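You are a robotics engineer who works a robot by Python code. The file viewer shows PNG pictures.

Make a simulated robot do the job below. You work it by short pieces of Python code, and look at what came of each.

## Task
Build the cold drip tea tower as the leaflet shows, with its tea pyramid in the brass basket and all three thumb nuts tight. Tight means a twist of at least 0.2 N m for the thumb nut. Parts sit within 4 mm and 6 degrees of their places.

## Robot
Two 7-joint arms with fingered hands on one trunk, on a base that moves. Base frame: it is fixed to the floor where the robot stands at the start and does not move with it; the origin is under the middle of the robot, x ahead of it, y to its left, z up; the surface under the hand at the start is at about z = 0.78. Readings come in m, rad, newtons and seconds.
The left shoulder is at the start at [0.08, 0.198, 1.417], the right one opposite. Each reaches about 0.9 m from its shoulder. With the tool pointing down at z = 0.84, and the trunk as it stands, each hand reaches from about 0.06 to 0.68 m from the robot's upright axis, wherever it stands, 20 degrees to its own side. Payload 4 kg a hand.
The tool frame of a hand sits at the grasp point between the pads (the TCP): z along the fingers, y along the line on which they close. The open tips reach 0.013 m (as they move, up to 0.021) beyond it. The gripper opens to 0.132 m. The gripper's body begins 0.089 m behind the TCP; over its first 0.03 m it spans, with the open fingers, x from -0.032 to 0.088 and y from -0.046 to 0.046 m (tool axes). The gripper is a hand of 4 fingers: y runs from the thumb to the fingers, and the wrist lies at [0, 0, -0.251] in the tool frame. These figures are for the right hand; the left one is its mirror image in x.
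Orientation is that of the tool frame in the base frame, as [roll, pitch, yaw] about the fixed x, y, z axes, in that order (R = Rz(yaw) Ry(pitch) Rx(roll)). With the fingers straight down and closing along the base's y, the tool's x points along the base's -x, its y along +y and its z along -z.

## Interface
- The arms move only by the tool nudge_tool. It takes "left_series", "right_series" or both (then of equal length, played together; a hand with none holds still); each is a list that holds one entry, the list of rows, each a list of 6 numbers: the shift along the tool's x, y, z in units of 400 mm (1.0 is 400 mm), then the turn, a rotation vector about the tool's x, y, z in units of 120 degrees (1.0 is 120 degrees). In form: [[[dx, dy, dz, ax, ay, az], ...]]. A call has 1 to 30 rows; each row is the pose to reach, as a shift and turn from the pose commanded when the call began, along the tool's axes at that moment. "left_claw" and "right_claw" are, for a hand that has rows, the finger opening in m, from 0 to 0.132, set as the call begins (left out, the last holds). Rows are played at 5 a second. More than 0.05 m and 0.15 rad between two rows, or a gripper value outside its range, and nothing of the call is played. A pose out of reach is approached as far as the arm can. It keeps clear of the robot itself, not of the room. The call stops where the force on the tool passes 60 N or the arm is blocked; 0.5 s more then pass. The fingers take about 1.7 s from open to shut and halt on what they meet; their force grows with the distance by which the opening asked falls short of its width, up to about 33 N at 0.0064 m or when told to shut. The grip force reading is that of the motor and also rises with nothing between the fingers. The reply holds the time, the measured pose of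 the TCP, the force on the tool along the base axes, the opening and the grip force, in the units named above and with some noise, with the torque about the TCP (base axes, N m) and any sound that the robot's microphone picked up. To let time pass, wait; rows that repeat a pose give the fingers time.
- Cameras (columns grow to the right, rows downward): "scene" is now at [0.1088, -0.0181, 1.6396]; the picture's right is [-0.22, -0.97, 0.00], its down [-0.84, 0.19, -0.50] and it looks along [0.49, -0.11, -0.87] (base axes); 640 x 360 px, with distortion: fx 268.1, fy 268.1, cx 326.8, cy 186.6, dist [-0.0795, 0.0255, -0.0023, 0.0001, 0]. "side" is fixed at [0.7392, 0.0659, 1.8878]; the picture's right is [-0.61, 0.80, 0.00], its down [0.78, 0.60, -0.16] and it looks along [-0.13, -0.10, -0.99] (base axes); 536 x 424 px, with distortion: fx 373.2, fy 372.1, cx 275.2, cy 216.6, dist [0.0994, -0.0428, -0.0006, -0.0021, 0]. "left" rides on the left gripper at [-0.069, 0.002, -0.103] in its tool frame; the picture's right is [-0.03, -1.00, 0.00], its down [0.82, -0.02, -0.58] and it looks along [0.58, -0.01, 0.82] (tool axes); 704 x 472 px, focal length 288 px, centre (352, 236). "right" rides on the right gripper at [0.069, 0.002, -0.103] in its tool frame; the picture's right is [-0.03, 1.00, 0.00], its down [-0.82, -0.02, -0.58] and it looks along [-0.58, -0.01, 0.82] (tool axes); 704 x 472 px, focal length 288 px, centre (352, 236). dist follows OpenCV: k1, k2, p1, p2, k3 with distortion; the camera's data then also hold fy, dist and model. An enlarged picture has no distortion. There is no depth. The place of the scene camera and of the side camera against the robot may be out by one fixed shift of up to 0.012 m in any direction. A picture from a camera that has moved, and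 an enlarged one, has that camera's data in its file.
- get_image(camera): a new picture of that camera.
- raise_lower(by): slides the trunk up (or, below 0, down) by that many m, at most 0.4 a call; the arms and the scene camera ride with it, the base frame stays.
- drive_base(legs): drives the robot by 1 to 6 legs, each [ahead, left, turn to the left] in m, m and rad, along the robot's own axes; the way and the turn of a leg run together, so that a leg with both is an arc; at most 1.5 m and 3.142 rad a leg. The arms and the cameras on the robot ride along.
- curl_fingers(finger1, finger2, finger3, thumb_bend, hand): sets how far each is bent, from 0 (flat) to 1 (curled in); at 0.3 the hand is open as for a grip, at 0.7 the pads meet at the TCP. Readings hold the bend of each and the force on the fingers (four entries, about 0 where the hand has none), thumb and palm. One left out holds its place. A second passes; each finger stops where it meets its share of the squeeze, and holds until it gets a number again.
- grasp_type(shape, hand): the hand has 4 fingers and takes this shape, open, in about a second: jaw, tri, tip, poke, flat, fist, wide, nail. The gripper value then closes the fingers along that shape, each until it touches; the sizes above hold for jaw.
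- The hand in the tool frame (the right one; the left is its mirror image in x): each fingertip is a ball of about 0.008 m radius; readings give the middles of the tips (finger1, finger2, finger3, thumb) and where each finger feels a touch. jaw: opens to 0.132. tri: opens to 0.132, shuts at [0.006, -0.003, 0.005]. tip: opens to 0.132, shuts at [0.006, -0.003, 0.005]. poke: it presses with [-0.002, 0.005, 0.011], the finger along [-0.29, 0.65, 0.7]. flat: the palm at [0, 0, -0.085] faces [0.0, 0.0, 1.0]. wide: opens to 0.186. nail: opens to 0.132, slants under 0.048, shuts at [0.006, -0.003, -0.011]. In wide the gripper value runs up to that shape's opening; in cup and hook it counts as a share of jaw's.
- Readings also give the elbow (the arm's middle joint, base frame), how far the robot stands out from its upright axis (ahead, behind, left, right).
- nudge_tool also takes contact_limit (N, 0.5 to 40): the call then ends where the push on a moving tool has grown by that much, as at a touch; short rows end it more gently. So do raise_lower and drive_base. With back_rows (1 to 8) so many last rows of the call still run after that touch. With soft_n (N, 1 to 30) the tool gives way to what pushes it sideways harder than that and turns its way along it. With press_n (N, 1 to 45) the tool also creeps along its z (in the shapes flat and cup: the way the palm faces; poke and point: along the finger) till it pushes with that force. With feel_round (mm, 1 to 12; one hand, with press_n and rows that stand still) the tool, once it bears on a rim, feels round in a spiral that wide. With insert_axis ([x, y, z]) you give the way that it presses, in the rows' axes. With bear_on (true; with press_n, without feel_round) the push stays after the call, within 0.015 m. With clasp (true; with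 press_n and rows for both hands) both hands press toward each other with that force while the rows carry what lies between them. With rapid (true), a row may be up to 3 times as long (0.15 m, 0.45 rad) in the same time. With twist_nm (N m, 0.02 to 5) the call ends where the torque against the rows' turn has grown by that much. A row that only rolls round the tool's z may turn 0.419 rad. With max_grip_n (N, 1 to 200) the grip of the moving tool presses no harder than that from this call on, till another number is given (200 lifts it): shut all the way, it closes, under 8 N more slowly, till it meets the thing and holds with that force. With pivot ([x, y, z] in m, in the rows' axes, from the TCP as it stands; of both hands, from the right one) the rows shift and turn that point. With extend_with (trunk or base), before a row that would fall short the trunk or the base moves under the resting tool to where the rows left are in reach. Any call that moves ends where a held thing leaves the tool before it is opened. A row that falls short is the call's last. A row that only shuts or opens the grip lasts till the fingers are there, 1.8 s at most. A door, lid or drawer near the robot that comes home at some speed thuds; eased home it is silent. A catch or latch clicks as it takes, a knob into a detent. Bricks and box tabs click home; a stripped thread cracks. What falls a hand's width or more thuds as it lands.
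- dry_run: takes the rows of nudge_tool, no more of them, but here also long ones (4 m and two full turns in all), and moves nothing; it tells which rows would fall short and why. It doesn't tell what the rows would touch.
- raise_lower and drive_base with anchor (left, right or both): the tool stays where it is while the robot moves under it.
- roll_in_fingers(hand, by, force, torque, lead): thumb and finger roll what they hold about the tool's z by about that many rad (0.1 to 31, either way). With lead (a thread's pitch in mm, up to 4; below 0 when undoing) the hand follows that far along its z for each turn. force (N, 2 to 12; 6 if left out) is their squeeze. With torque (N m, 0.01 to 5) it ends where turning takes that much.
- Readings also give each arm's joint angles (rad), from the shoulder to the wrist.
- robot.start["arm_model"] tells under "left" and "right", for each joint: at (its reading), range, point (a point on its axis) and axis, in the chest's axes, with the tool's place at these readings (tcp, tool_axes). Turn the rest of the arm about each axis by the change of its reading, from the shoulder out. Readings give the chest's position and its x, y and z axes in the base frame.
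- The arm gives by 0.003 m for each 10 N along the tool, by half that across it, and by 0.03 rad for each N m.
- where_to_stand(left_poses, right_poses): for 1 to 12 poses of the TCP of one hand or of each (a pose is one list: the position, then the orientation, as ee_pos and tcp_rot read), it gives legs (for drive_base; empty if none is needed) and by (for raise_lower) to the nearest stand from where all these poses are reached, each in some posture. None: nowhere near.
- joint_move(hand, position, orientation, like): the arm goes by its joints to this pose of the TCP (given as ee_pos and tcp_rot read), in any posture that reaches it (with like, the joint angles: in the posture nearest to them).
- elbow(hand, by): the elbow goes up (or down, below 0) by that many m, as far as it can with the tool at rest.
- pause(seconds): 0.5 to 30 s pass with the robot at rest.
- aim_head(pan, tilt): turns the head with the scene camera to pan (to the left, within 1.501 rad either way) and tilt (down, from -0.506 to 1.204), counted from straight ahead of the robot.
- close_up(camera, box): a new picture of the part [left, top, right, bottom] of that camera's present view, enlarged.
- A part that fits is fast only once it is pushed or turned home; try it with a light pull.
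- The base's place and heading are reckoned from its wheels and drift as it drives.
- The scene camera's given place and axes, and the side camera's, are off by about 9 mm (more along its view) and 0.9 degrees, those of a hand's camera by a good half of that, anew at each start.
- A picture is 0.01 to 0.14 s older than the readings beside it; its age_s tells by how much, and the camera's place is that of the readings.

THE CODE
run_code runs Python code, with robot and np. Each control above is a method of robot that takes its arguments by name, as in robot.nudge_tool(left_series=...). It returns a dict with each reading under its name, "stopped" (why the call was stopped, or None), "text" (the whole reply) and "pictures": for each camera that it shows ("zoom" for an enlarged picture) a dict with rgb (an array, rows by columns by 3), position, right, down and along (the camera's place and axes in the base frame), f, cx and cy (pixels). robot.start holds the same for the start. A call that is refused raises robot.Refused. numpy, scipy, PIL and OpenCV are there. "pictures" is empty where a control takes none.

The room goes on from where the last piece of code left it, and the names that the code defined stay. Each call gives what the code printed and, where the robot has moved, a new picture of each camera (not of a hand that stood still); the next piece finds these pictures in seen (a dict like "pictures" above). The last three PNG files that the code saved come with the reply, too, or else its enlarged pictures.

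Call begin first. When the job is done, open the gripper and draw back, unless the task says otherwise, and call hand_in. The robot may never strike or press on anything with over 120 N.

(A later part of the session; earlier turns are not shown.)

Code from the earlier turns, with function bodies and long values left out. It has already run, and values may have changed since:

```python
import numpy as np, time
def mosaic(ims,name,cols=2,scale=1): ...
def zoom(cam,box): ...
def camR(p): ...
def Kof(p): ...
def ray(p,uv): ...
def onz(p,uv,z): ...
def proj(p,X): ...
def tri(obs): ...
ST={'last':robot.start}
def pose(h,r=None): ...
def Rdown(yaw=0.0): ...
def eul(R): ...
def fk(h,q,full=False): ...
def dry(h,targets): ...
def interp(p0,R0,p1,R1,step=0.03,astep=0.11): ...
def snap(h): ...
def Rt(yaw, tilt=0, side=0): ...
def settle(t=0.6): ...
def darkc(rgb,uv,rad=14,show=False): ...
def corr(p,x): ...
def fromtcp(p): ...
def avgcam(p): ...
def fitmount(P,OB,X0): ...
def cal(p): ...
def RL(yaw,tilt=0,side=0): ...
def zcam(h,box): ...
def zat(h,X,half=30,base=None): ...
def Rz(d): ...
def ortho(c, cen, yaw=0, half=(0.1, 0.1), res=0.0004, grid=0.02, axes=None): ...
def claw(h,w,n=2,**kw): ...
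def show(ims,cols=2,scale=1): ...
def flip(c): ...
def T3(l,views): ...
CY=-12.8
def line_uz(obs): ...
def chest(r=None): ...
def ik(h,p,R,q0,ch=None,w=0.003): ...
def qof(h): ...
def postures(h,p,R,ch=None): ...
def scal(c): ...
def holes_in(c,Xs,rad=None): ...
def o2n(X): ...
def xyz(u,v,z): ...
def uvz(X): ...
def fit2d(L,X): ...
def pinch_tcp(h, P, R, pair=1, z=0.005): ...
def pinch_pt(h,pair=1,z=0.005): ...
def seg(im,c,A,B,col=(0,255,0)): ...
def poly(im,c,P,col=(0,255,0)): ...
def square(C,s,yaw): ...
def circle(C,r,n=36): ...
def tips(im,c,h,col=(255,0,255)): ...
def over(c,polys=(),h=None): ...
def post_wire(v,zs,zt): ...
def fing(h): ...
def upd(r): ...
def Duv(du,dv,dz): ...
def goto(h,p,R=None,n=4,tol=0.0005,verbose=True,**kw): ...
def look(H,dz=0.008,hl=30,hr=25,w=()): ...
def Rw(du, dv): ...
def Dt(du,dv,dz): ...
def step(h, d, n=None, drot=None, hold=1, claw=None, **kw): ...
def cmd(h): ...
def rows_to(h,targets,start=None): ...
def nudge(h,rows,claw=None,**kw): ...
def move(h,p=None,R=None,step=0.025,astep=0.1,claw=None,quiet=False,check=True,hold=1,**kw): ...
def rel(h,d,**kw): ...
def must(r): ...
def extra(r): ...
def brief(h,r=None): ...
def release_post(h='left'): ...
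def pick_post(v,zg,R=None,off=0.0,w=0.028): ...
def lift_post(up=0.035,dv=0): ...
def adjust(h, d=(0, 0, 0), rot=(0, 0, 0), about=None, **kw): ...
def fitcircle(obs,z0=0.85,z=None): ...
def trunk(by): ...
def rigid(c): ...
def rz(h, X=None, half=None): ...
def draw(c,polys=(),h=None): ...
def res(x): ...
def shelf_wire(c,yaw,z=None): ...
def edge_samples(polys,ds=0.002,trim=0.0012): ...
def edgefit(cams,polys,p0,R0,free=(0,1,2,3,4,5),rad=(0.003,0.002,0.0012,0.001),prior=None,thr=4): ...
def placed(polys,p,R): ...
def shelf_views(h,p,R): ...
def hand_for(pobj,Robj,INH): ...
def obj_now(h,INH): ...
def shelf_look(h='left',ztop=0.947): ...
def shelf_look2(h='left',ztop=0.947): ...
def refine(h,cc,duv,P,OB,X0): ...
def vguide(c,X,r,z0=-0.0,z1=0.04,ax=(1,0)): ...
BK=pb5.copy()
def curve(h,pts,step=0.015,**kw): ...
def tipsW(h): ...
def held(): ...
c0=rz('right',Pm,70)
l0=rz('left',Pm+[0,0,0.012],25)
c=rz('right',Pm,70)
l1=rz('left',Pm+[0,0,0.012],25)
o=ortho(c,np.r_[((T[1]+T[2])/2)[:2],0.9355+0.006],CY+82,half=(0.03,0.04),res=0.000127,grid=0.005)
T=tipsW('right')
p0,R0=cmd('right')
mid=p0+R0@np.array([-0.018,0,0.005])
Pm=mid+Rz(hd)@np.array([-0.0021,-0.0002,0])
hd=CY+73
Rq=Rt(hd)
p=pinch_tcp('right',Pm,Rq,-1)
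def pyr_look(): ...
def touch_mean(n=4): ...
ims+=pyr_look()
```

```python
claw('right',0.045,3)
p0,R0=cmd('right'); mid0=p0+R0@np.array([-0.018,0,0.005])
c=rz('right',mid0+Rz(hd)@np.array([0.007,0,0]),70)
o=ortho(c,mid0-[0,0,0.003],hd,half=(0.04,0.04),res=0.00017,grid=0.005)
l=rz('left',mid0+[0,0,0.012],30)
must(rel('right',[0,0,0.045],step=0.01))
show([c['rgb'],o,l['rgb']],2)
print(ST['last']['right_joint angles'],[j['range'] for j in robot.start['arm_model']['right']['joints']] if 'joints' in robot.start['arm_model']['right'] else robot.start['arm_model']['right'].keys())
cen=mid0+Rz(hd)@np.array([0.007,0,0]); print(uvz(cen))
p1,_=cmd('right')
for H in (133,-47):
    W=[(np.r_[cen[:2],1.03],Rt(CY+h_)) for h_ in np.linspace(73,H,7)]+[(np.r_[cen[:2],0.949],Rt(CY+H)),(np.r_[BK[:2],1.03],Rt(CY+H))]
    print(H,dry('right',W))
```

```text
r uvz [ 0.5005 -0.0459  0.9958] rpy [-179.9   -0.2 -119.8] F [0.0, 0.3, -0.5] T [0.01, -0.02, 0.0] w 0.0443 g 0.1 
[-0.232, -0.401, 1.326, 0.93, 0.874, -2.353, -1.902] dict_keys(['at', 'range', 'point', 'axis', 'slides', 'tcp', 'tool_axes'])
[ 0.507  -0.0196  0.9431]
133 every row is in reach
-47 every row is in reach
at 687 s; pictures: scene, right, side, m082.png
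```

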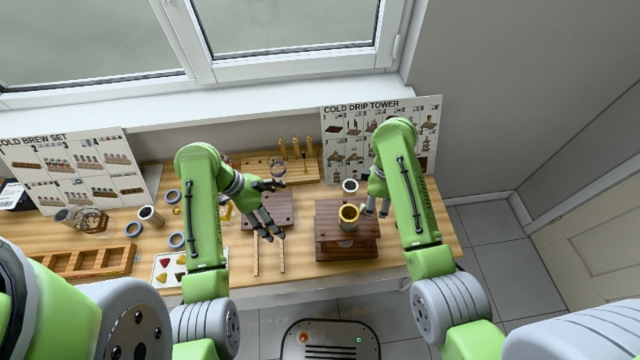

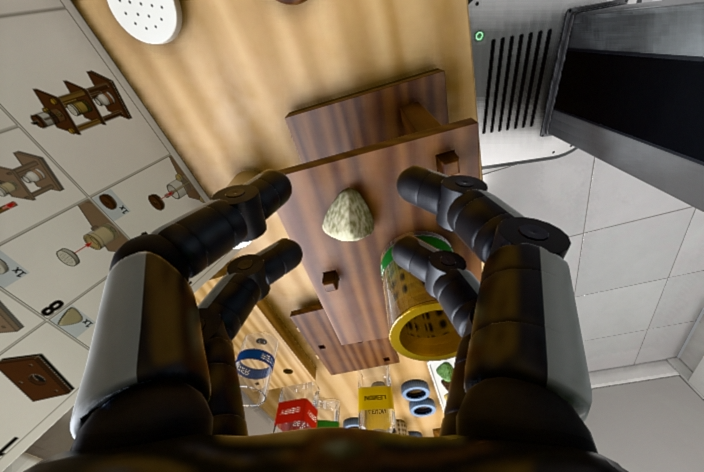

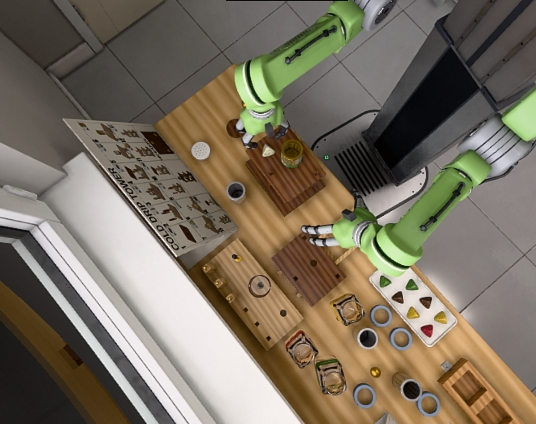

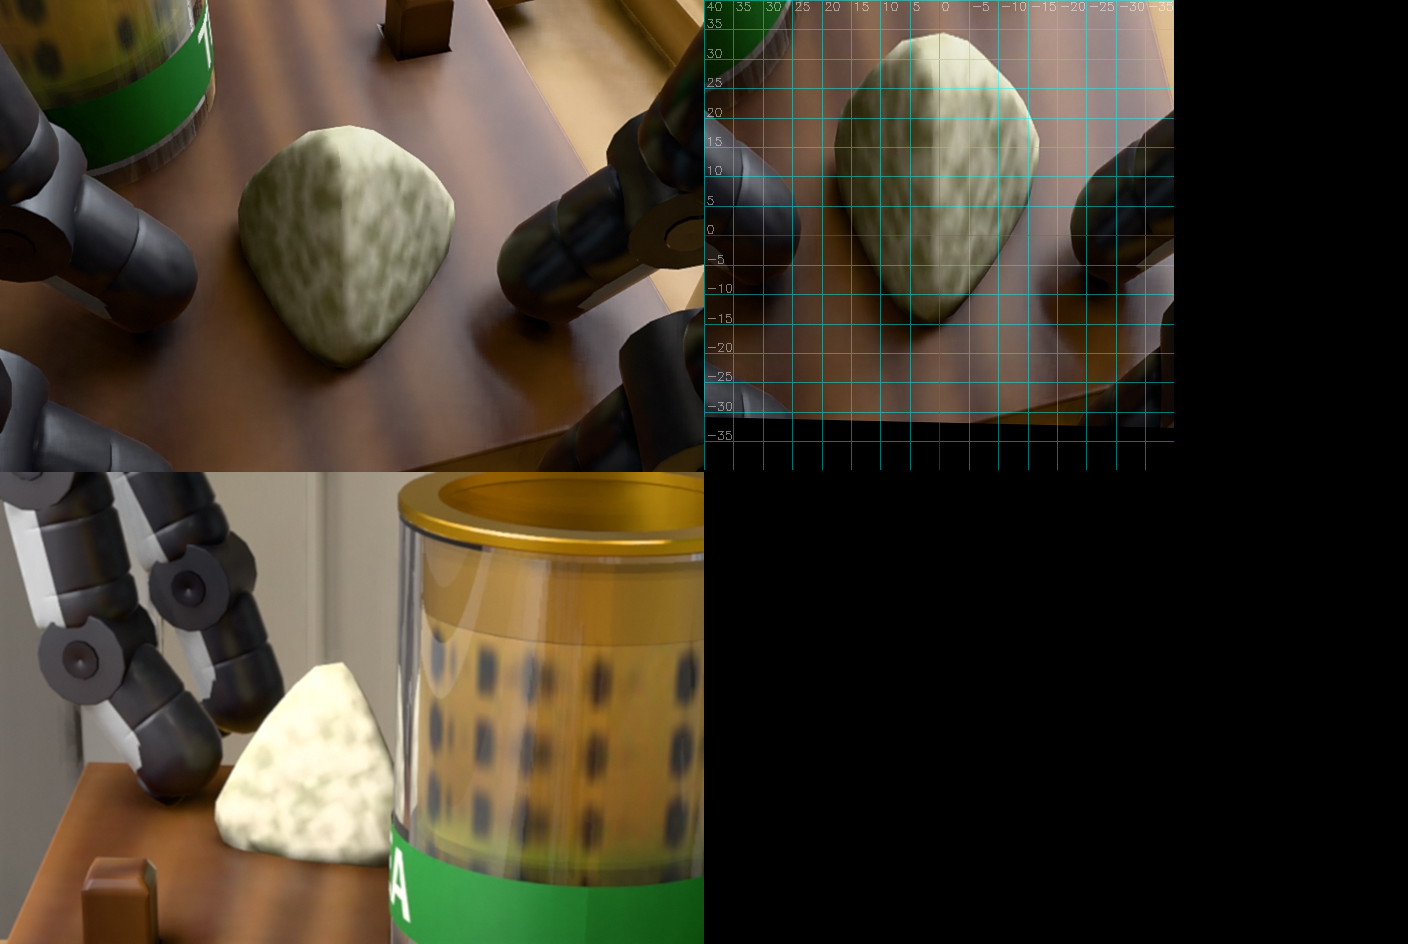

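```python
cen=mid0+Rz(hd)@np.array([0.0062,0.0006,0])
p1,R1=cmd('right')
must(move('right',np.r_[p1[:2],1.035],R1,step=0.015))
claw('right',0.026,2)
hd=CY+133; Rq=Rt(hd)
must(move('right',np.r_[cen[:2],1.035],Rq,step=0.015,astep=0.12))
must(move('right',np.r_[cen[:2],0.985],Rq,step=0.008,contact_limit=4,hold=2))
def pyr_look2(zs=0.9355+0.005):
    p0,R0=cmd('right'); X=np.r_[p0[:2],zs]
    c=rz('right',X,75)
    o=ortho(c,X,hd,half=(0.035,0.045),res=0.00015,grid=0.005)
    l=rz('left',X+[0,0,0.02],40)
    return [c['rgb'],o,l['rgb']]
show(pyr_look2(),2)
```

```text
r uvz [ 0.5009 -0.0446  1.0376] rpy [-180.    -0.2 -119.8] F [0.7, 0.1, -0.6] T [-0.01, 0.0, 0.0] w 0.0443 g 0.0 
r uvz [ 0.5064 -0.0226  1.0358] rpy [179.9   0.2 -59.9] F [-0.5, -0.5, -0.1] T [0.01, 0.01, 0.01] w 0.0258 g 0.0 
r uvz [ 0.5079 -0.0221  0.9853] rpy [-179.9   -0.2  -59.6] F [0.6, 0.6, -0.3] T [0.02, 0.03, 0.02] w 0.0258 g 0.1
at 694 s; pictures: scene, right, side, m083.png
```

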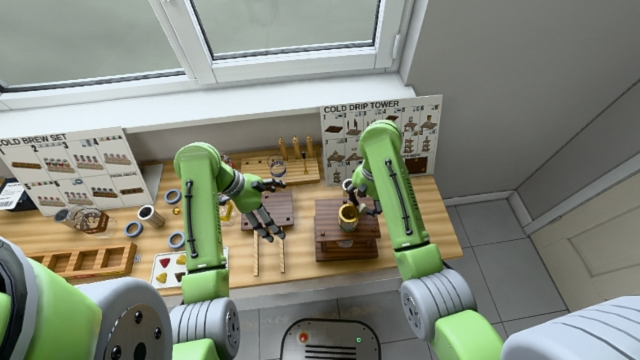

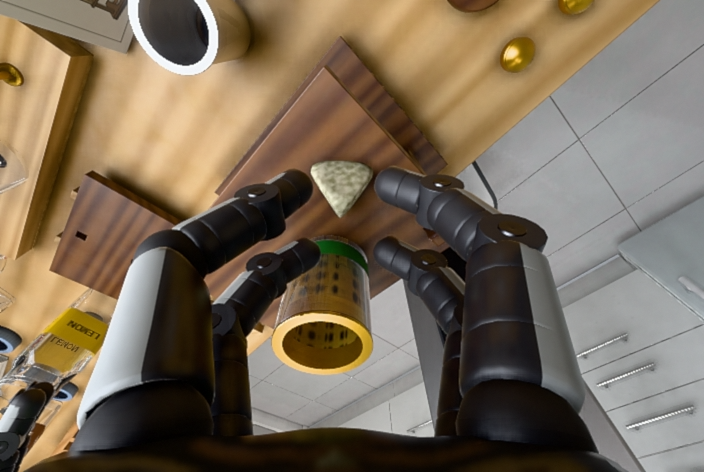

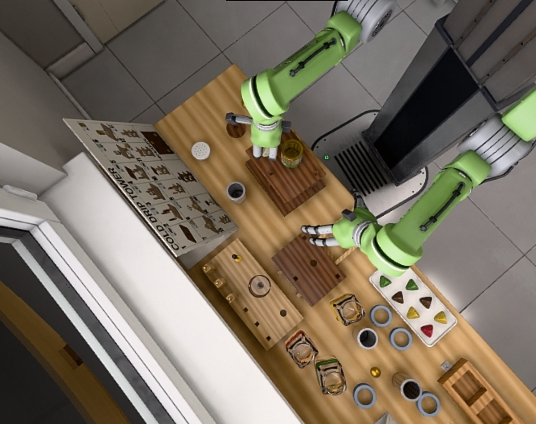

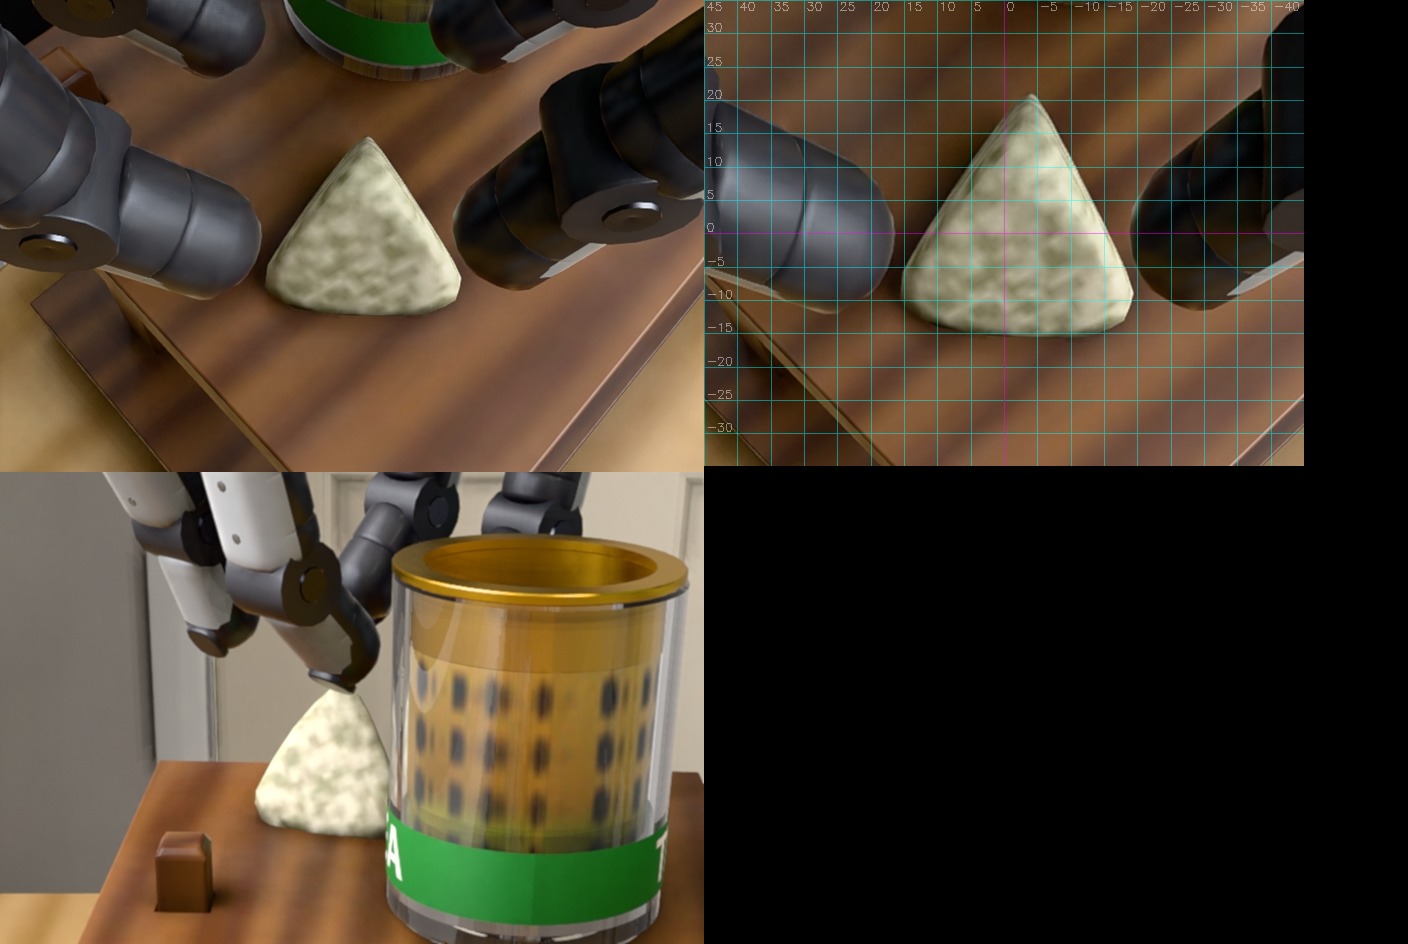

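```python
p0,R0=cmd('right')
p=p0+Rz(hd)@np.array([-0.006,-0.0022,0]); hd=CY+130.5; Rq=Rt(hd)
must(move('right',p,Rq,step=0.004))
must(move('right',np.r_[p[:2],0.956],Rq,step=0.005,contact_limit=3,hold=1))
r=rel('right',[0,0,-0.010],step=0.001,hold=1,contact_limit=2.5,check=False)
fing('right')
show(pyr_look2(),2)
```

```text
r uvz [ 0.5113 -0.0251  0.985 ] rpy [-179.6    0.2  -62.3] F [0.6, 0.7, 0.0] T [-0.01, 0.02, -0.02] w 0.0258 g 0.0 
r uvz [ 0.5121 -0.0218  0.9559] rpy [179.7   0.1 -62.3] F [-0.7, 0.6, -0.1] T [-0.02, -0.01, -0.02] w 0.0258 g 0.0 
r uvz [ 0.5142 -0.0232  0.9503] rpy [179.8   0.1 -62.5] F [-0.1, -0.8, -0.1] T [0.01, -0.01, 0.03] w 0.0258 g 0.0 STOP stopped in row 9 (right hand): the force on the tool changed by as much as 
   w 0.0258 g 0.0 ff [0.1, 0.0, 0.0, 0.0, 0.0, 0.1] tips [[0.0185, 0.0207, 0.0052], [-0.0183, 0.0204, 0.005], [-0.0173, -0.0214, 0.0059], [0.018, -0.0209, 0.0055]] []
at 699 s; pictures: scene, right, side, m084.png
```

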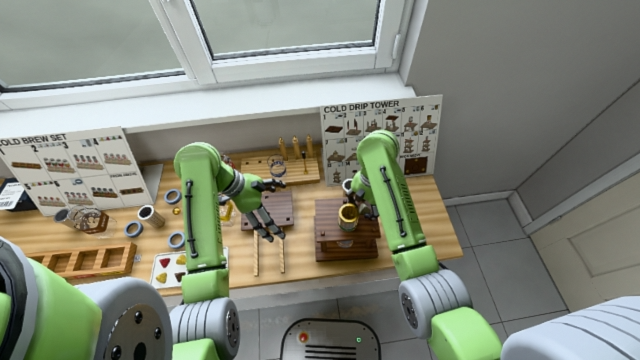

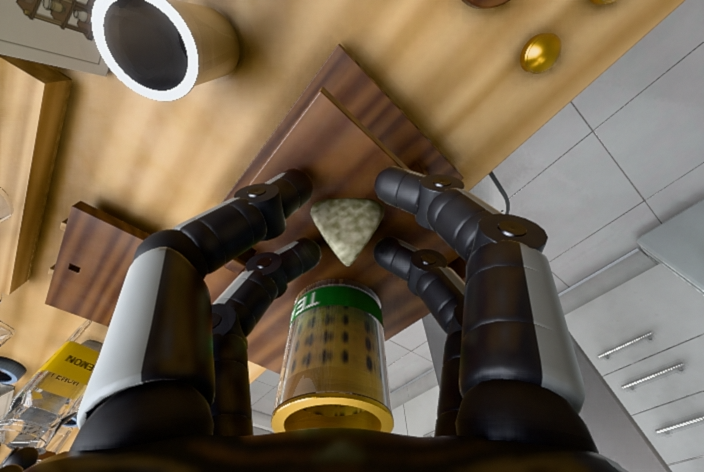

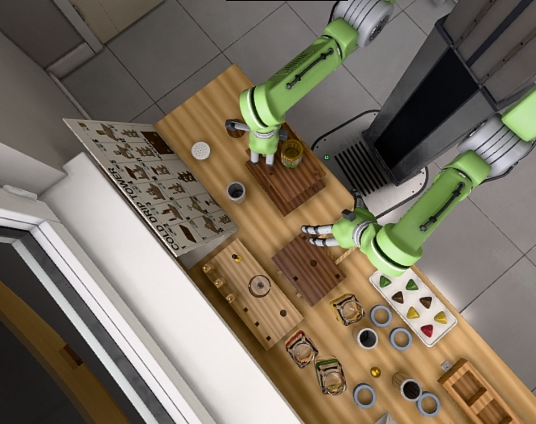

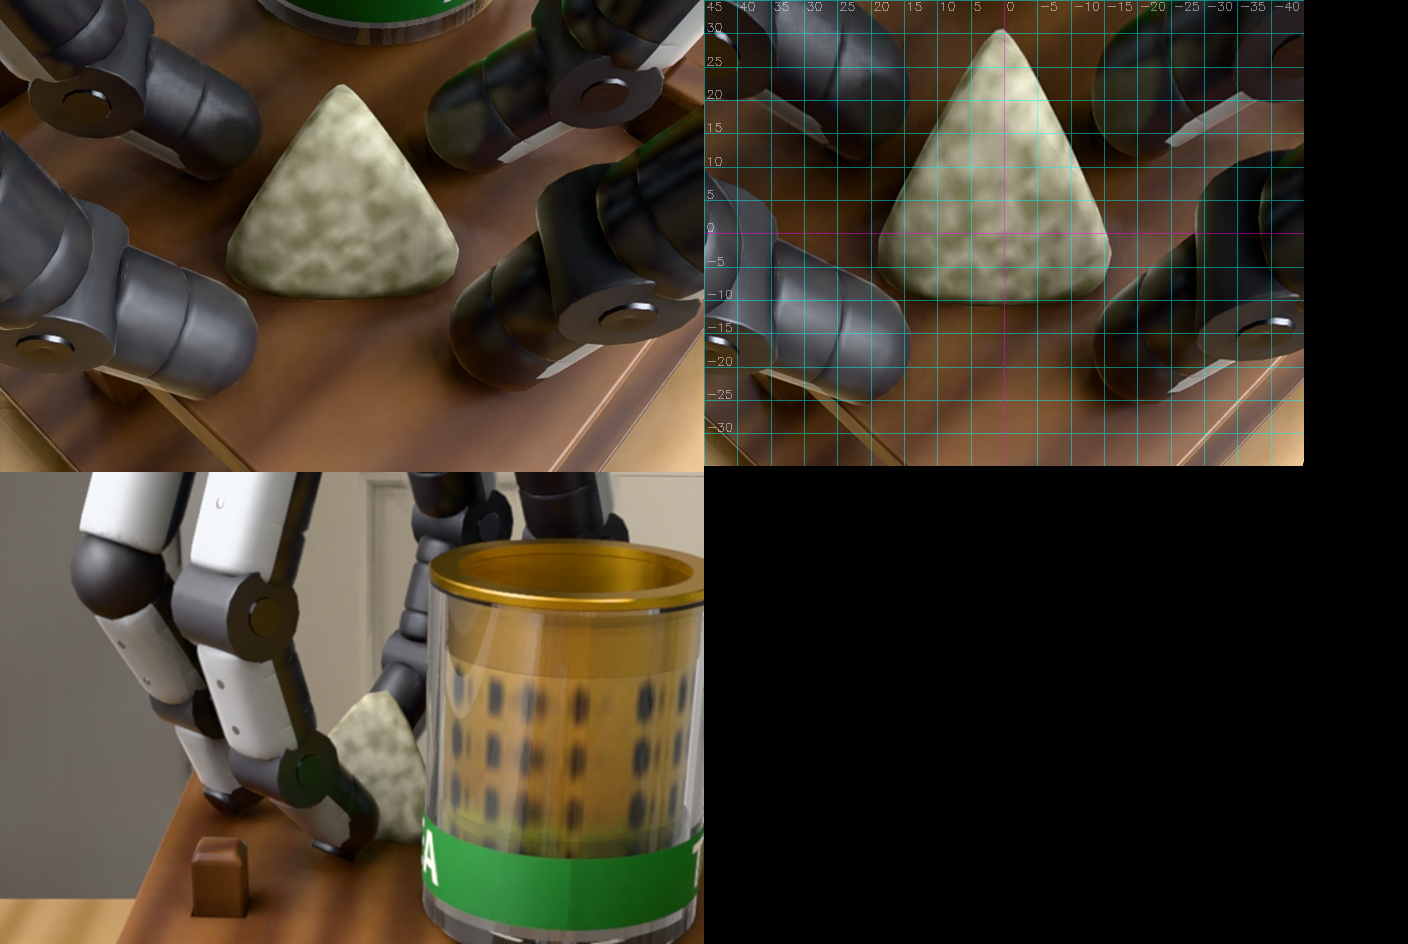

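```python
r=claw('right',0.012,2,max_grip_n=2); fing('right')
ims=pyr_look2()[:1]
r=claw('right',0.0,2,max_grip_n=2); fing('right')
settle(0.5); fing('right')
ims+=pyr_look2()
show(ims,2)
```

```text
w 0.0136 g 0.0 ff [0.0, 0.0, 0.1, 0.1, 0.0, 0.1] tips [[0.0189, 0.0124, 0.0034], [-0.0181, 0.0128, 0.0044], [-0.0181, -0.0111, 0.0042], [0.0181, -0.0131, 0.0035]] []
   w 0.0 g 2.1 ff [0.1, 1.5, 1.7, 0.0, 0.0, 0.0] tips [[0.0183, 0.0071, 0.0052], [-0.0178, 0.0113, 0.0057], [-0.0183, -0.0081, 0.0047], [0.018, -0.0077, 0.0052]] [('right_touch', [None, [-0.0154, 0.0049, 0.0071], [-0.0156, -0.0029, 0.0078], None])]
   w 0.0003 g 2.3 ff [0.0, 1.6, 1.7, 0.0, 0.0, 0.0] tips [[0.0183, 0.0071, 0.0052], [-0.0181, 0.0099, 0.0053], [-0.0183, -0.0081, 0.0047], [0.018, -0.0077, 0.0052]] [('right_touch', [None, [-0.0144, 0.0043, 0.0071], [-0.0148, -0.0021, 0.0085], None])]
at 702 s; pictures: scene, right, side, m085.png
```

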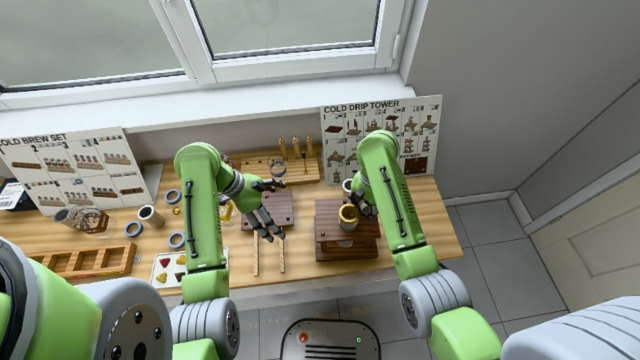

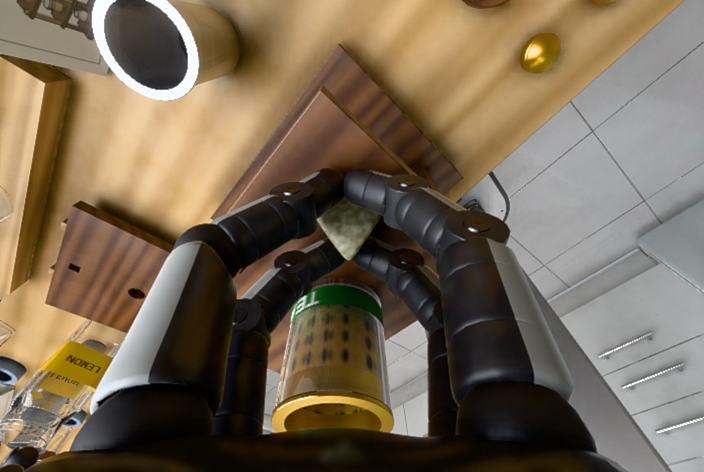

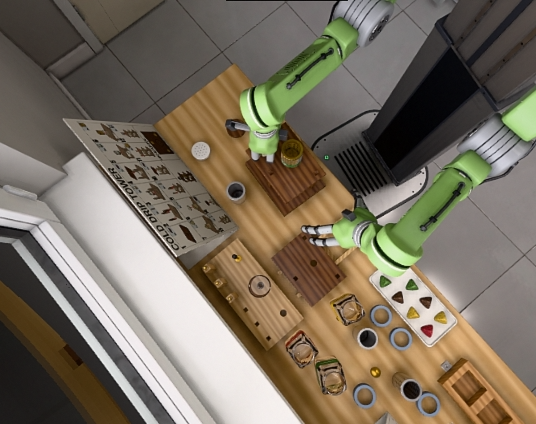

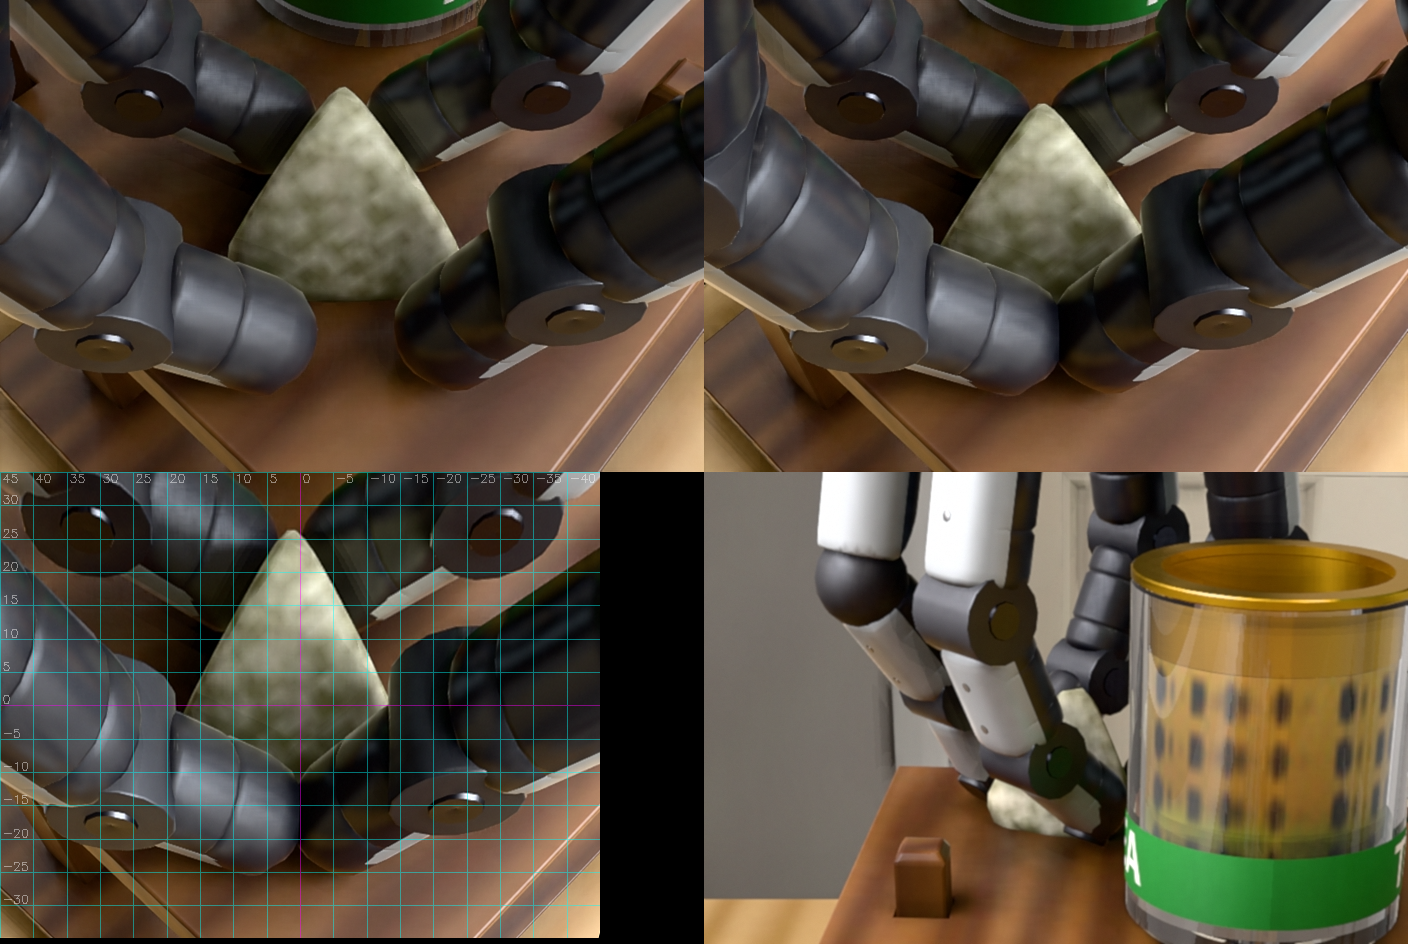

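```python
pS,RS=cmd('right')
r=rel('right',[0,0,0.006],step=0.002,hold=1,check=False); fing('right')
ims=pyr_look2()[::2]
settle(2); fing('right')
ims+=pyr_look2()[::2]
show(ims,2)
```

```text
r uvz [ 0.5108 -0.0212  0.9554] rpy [179.9   0.1 -62.3] F [-0.9, 0.1, 0.4] T [0.03, 0.0, 0.0] w 0.0001 g 2.1 
   w 0.0001 g 2.1 ff [0.0, 0.3, 0.3, 0.0, 0.0, 0.0] tips [[0.0183, 0.0071, 0.0052], [-0.0179, 0.0072, 0.0046], [-0.0186, -0.0036, 0.0046], [0.0178, -0.0058, 0.0053]] []
   w 0.0001 g 1.8 ff [0.1, 0.3, 0.3, 0.0, 0.0, 0.0] tips [[0.0183, 0.0071, 0.0052], [-0.0179, 0.0072, 0.0046], [-0.0186, -0.0036, 0.0046], [0.0178, -0.0058, 0.0053]] []
at 705 s; pictures: scene, right, side, m086.png
```

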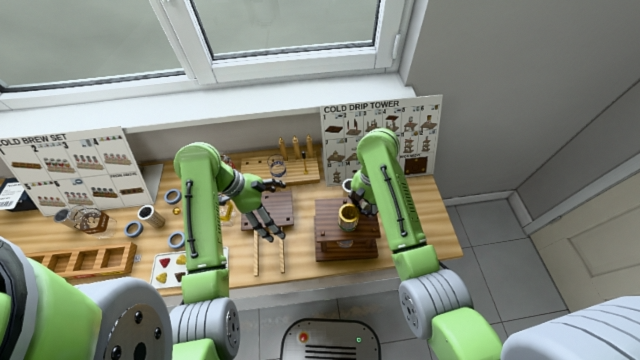

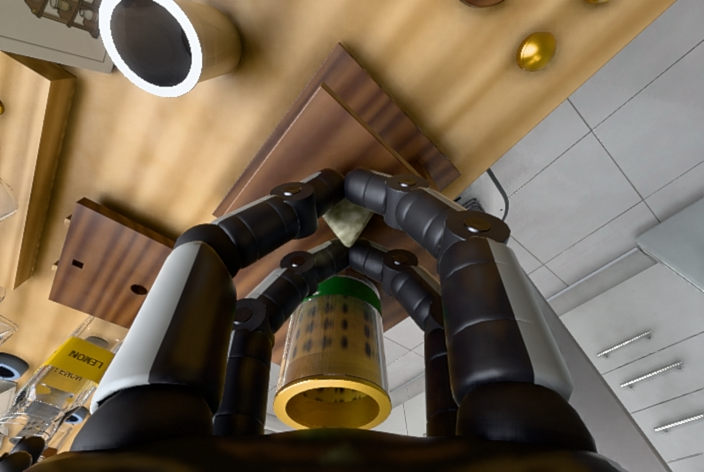

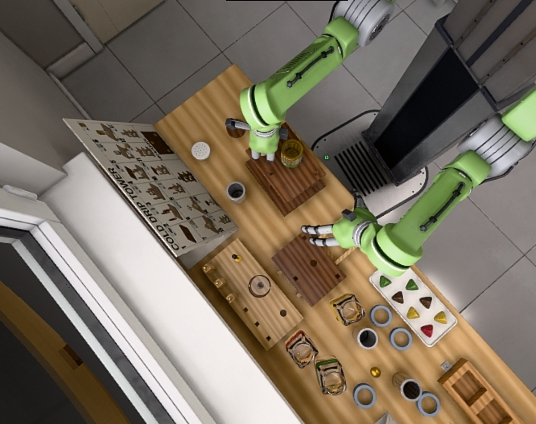

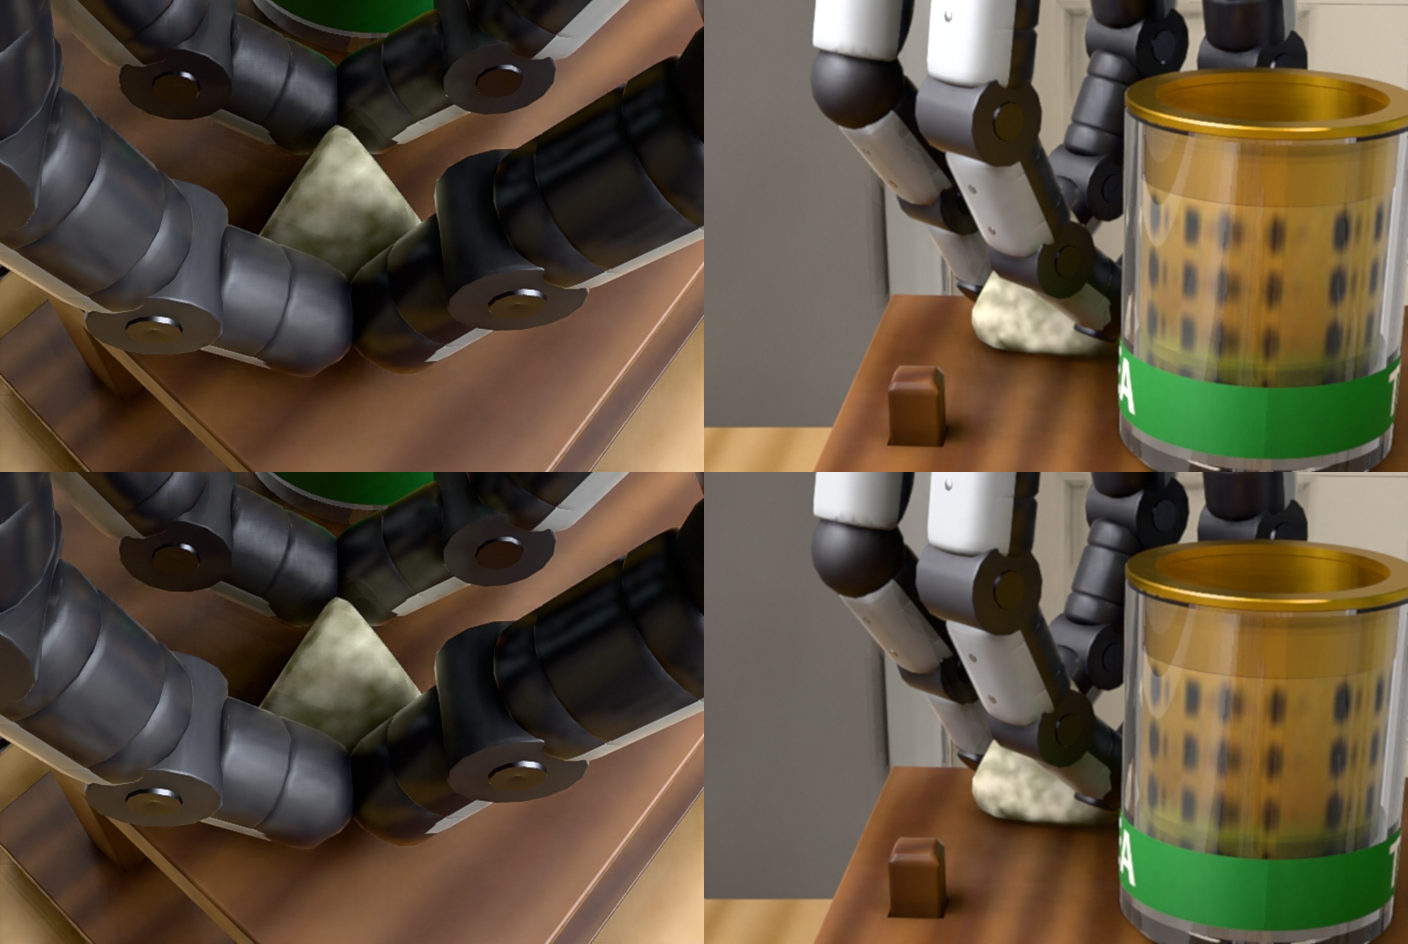

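```python
claw('right',0.026,2)
ims=pyr_look2()[:2]
p0,R0=cmd('right')
must(move('right',np.r_[p0[:2],1.045],R0,step=0.012))
r=upd(robot.grasp_type(shape='poke',hand='right')); fing('right'); print(r['right_bend'])
ims+=[rz('right')['rgb'],rz('left',np.r_[p0[:2],1.06],60)['rgb']]
show(ims,2)
```

```text
r uvz [ 0.5123 -0.023   1.0469] rpy [180.   -0.1 -62.4] F [-1.0, 0.7, 0.0] T [0.0, -0.01, -0.02] w 0.0254 g 0.2 
   w 0.0 g 0.1 ff [0.0, 0.1, 0.0, 0.1, 0.1, 0.1] tips [[0.0178, 0.0098, -0.0286], [-0.0185, 0.0083, -0.0316], [-0.0187, -0.0108, -0.0319], [0.0007, 0.0011, 0.0057]] []
[0.8, 0.81, 0.81, 0.3]
at 710 s; pictures: scene, right, side, m087.png
```

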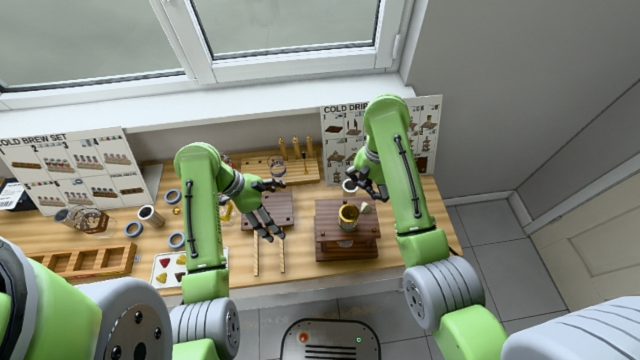

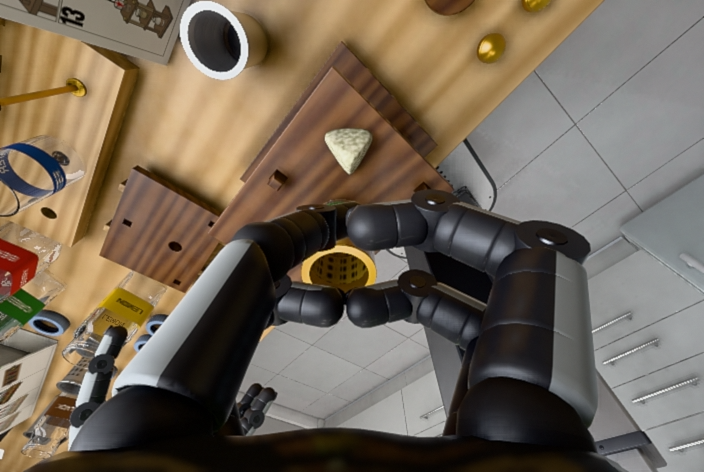

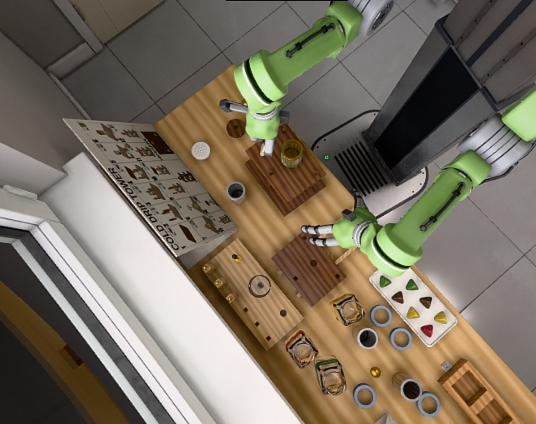

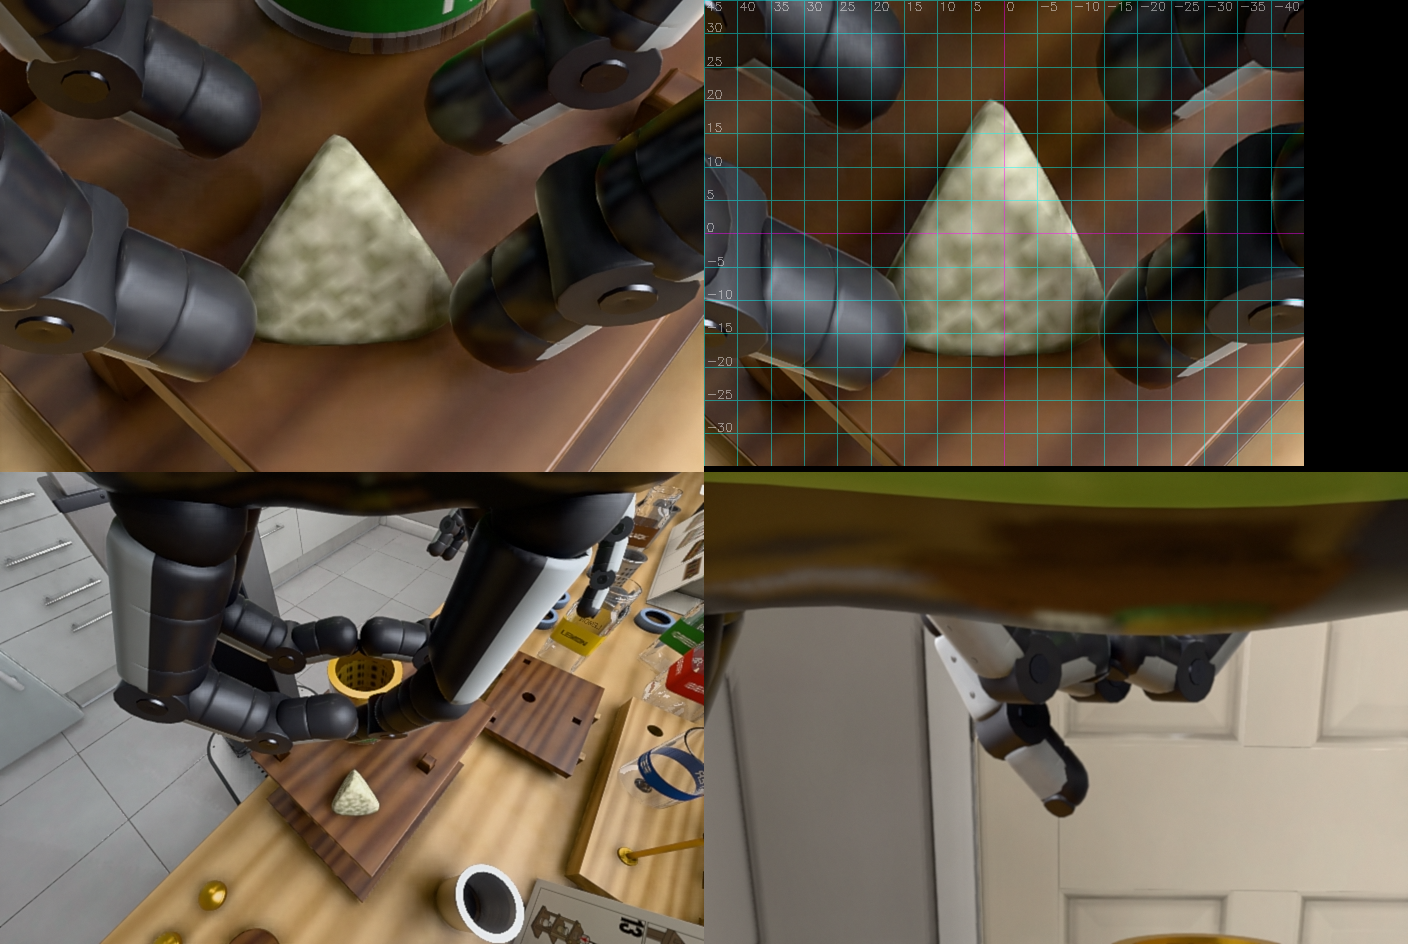

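```python
ims=[]
for b in (0.55,0.62):
    r=upd(robot.curl_fingers(finger2=b,finger3=b,hand='right')); settle(0.5); fing('right'); print(ST['last']['right_bend'])
    ims+=[rz('right')['rgb'],rz('left',np.r_[p0[:2],1.05],60)['rgb']]
show(ims,2)
```

```text
w 0.0294 g 0.1 ff [0.2, 0.1, 0.0, 0.0, 0.0, 0.0] tips [[0.0175, 0.0107, -0.0327], [-0.0185, 0.0065, -0.0312], [-0.0188, -0.0087, -0.0323], [-0.0002, -0.0002, 0.0047]] []
[0.8, 0.82, 0.82, 0.31]
   w 0.0294 g 0.1 ff [0.0, 0.0, 0.0, 0.0, 0.1, 0.0] tips [[0.0175, 0.0107, -0.0327], [-0.0179, 0.0063, -0.0293], [-0.018, -0.0074, -0.0298], [-0.0002, -0.0002, 0.0047]] []
[0.8, 0.81, 0.81, 0.31]
at 713 s; pictures: scene, right, side, m088.png
```

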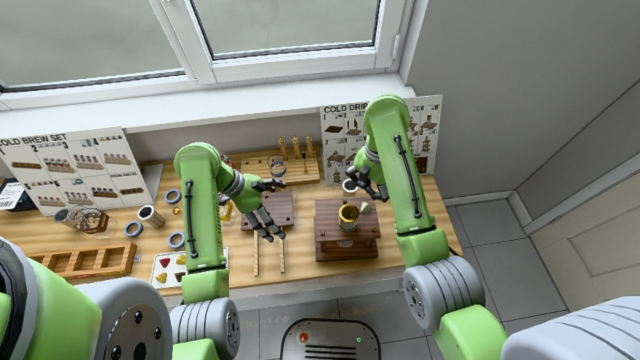

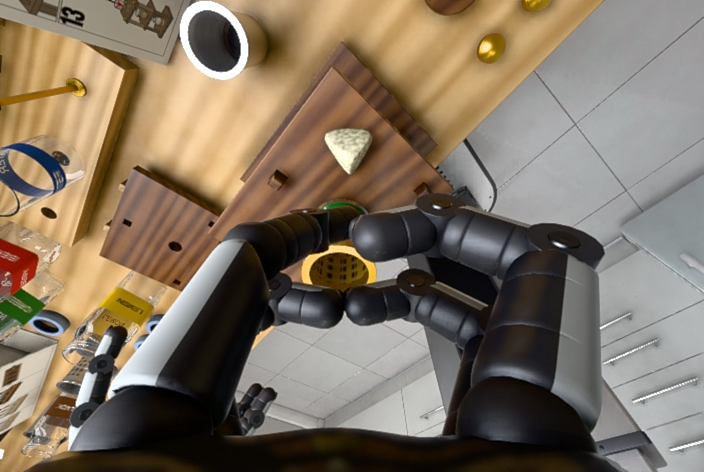

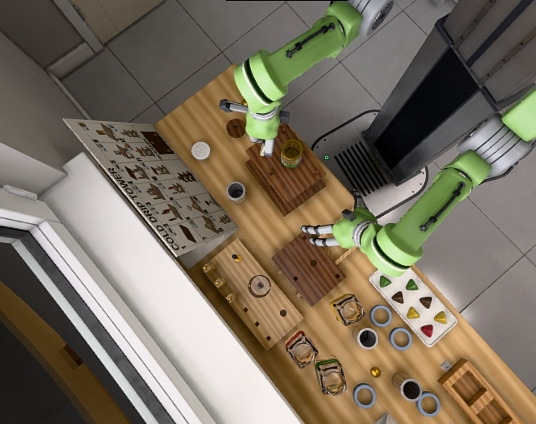

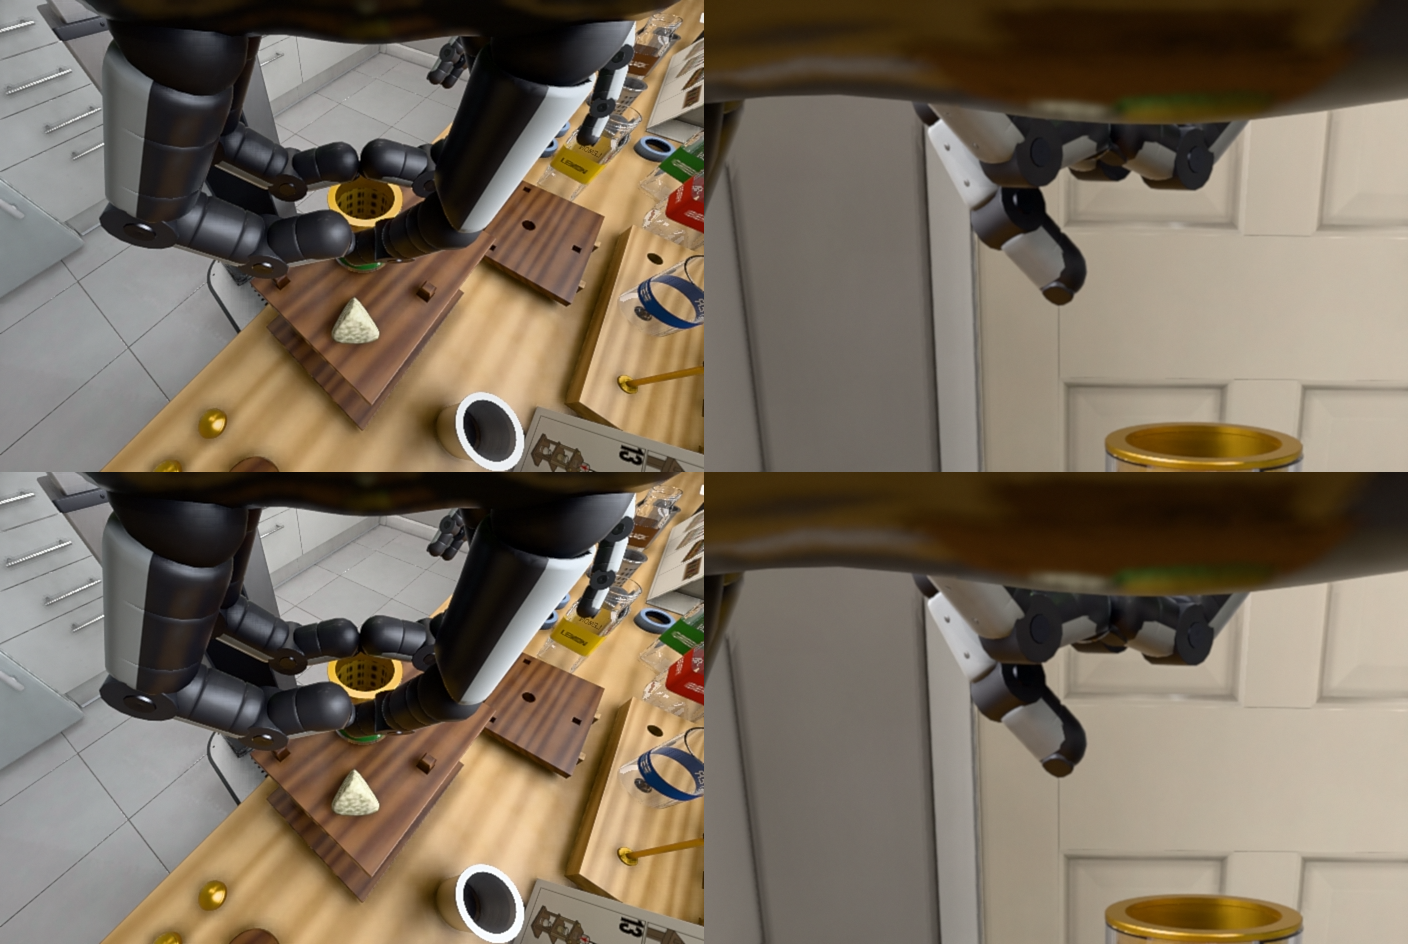

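```python
ims=[]
for b in (0.3,0.1):
    r=upd(robot.curl_fingers(finger2=b,finger3=b,hand='right')); fing('right'); settle(1.0); fing('right'); print(ST['last']['right_bend'],r['stopped'])
    ims+=[rz('right')['rgb'],rz('left',np.r_[p0[:2],1.05],60)['rgb']]
print(r['text'][-900:])
show(ims,2)
```

```text
w 0.0294 g 0.0 ff [0.1, 0.0, 0.0, 0.0, 0.0, 0.0] tips [[0.0175, 0.0107, -0.0327], [-0.0189, 0.0082, -0.0264], [-0.0182, -0.0105, -0.0266], [-0.0002, -0.0002, 0.0047]] []
   w 0.0294 g 0.1 ff [0.0, 0.0, 0.0, 0.0, 0.0, 0.1] tips [[0.0175, 0.0107, -0.0327], [-0.0175, 0.0125, -0.0235], [-0.018, -0.0134, -0.0242], [-0.0002, -0.0002, 0.0047]] []
[0.8, 0.76, 0.76, 0.31] None
   w 0.0294 g 0.0 ff [0.0, 0.0, 0.1, 0.1, 0.1, 0.1] tips [[0.0175, 0.0107, -0.0327], [-0.0174, 0.0165, -0.021], [-0.0179, -0.0169, -0.0218], [-0.0002, -0.0002, 0.0047]] []
   w 0.0294 g 0.0 ff [0.1, 0.1, 0.0, 0.0, 0.1, 0.1] tips [[0.0175, 0.0107, -0.0327], [-0.0179, 0.0212, -0.0189], [-0.0175, -0.0204, -0.0198], [-0.0002, -0.0002, 0.0047]] []
[0.8, 0.71, 0.7, 0.31] None
.2754, 0.2685, 1.1689]
right_ee_pos: [0.4963, -0.133, 1.0468]
right_tcp_rot: [3.138, 0.001, -1.088]
right_ft_force: [0.3, 0.3, 0.3]
right_mean force: [-0.05, 0.17, -0.17]
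right_ft_torque: [0.0, 0.0, 0.01]
right_grip_width: 0.0294
right_finger_force: 0.0
right_shape: fingers
right_bend: [0.8, 0.74, 0.73, 0.31]
right_finger forces: [0.0, 0.0, 0.1, 0.1, 0.1, 0.1]
right_fingertips: [[0.0175, 0.0107, -0.0327], [-0.0174, 0.0165, -0.021], [-0.0179, -0.0169, -0.0218], [-0.0002, -0.0002, 0.0047]]
right_joint angles: [-0.286, -0.298, 1.326, 0.958, 1.089, -2.634, -2.637]
right_elbow: [0.203, -0.1006, 1.2078]
trunk travel left (down, up): [-0.834, 0.006]
robot x, y, heading: [0.0888, 0.1244, -0.392]
stands out: [0.55, 0.275, 0.342, 0.281]
chest position: [0.0932, 0.1225, 1.4255]
chest axes: [[0.9251, -0.3796, -0.0016], [0.3796, 0.9251, -0.0004], [0.0017, -0.0003, 1.0]]
head pan, tilt: [0.051, 1.002]
at 718 s; pictures: scene, side, m089.png
```

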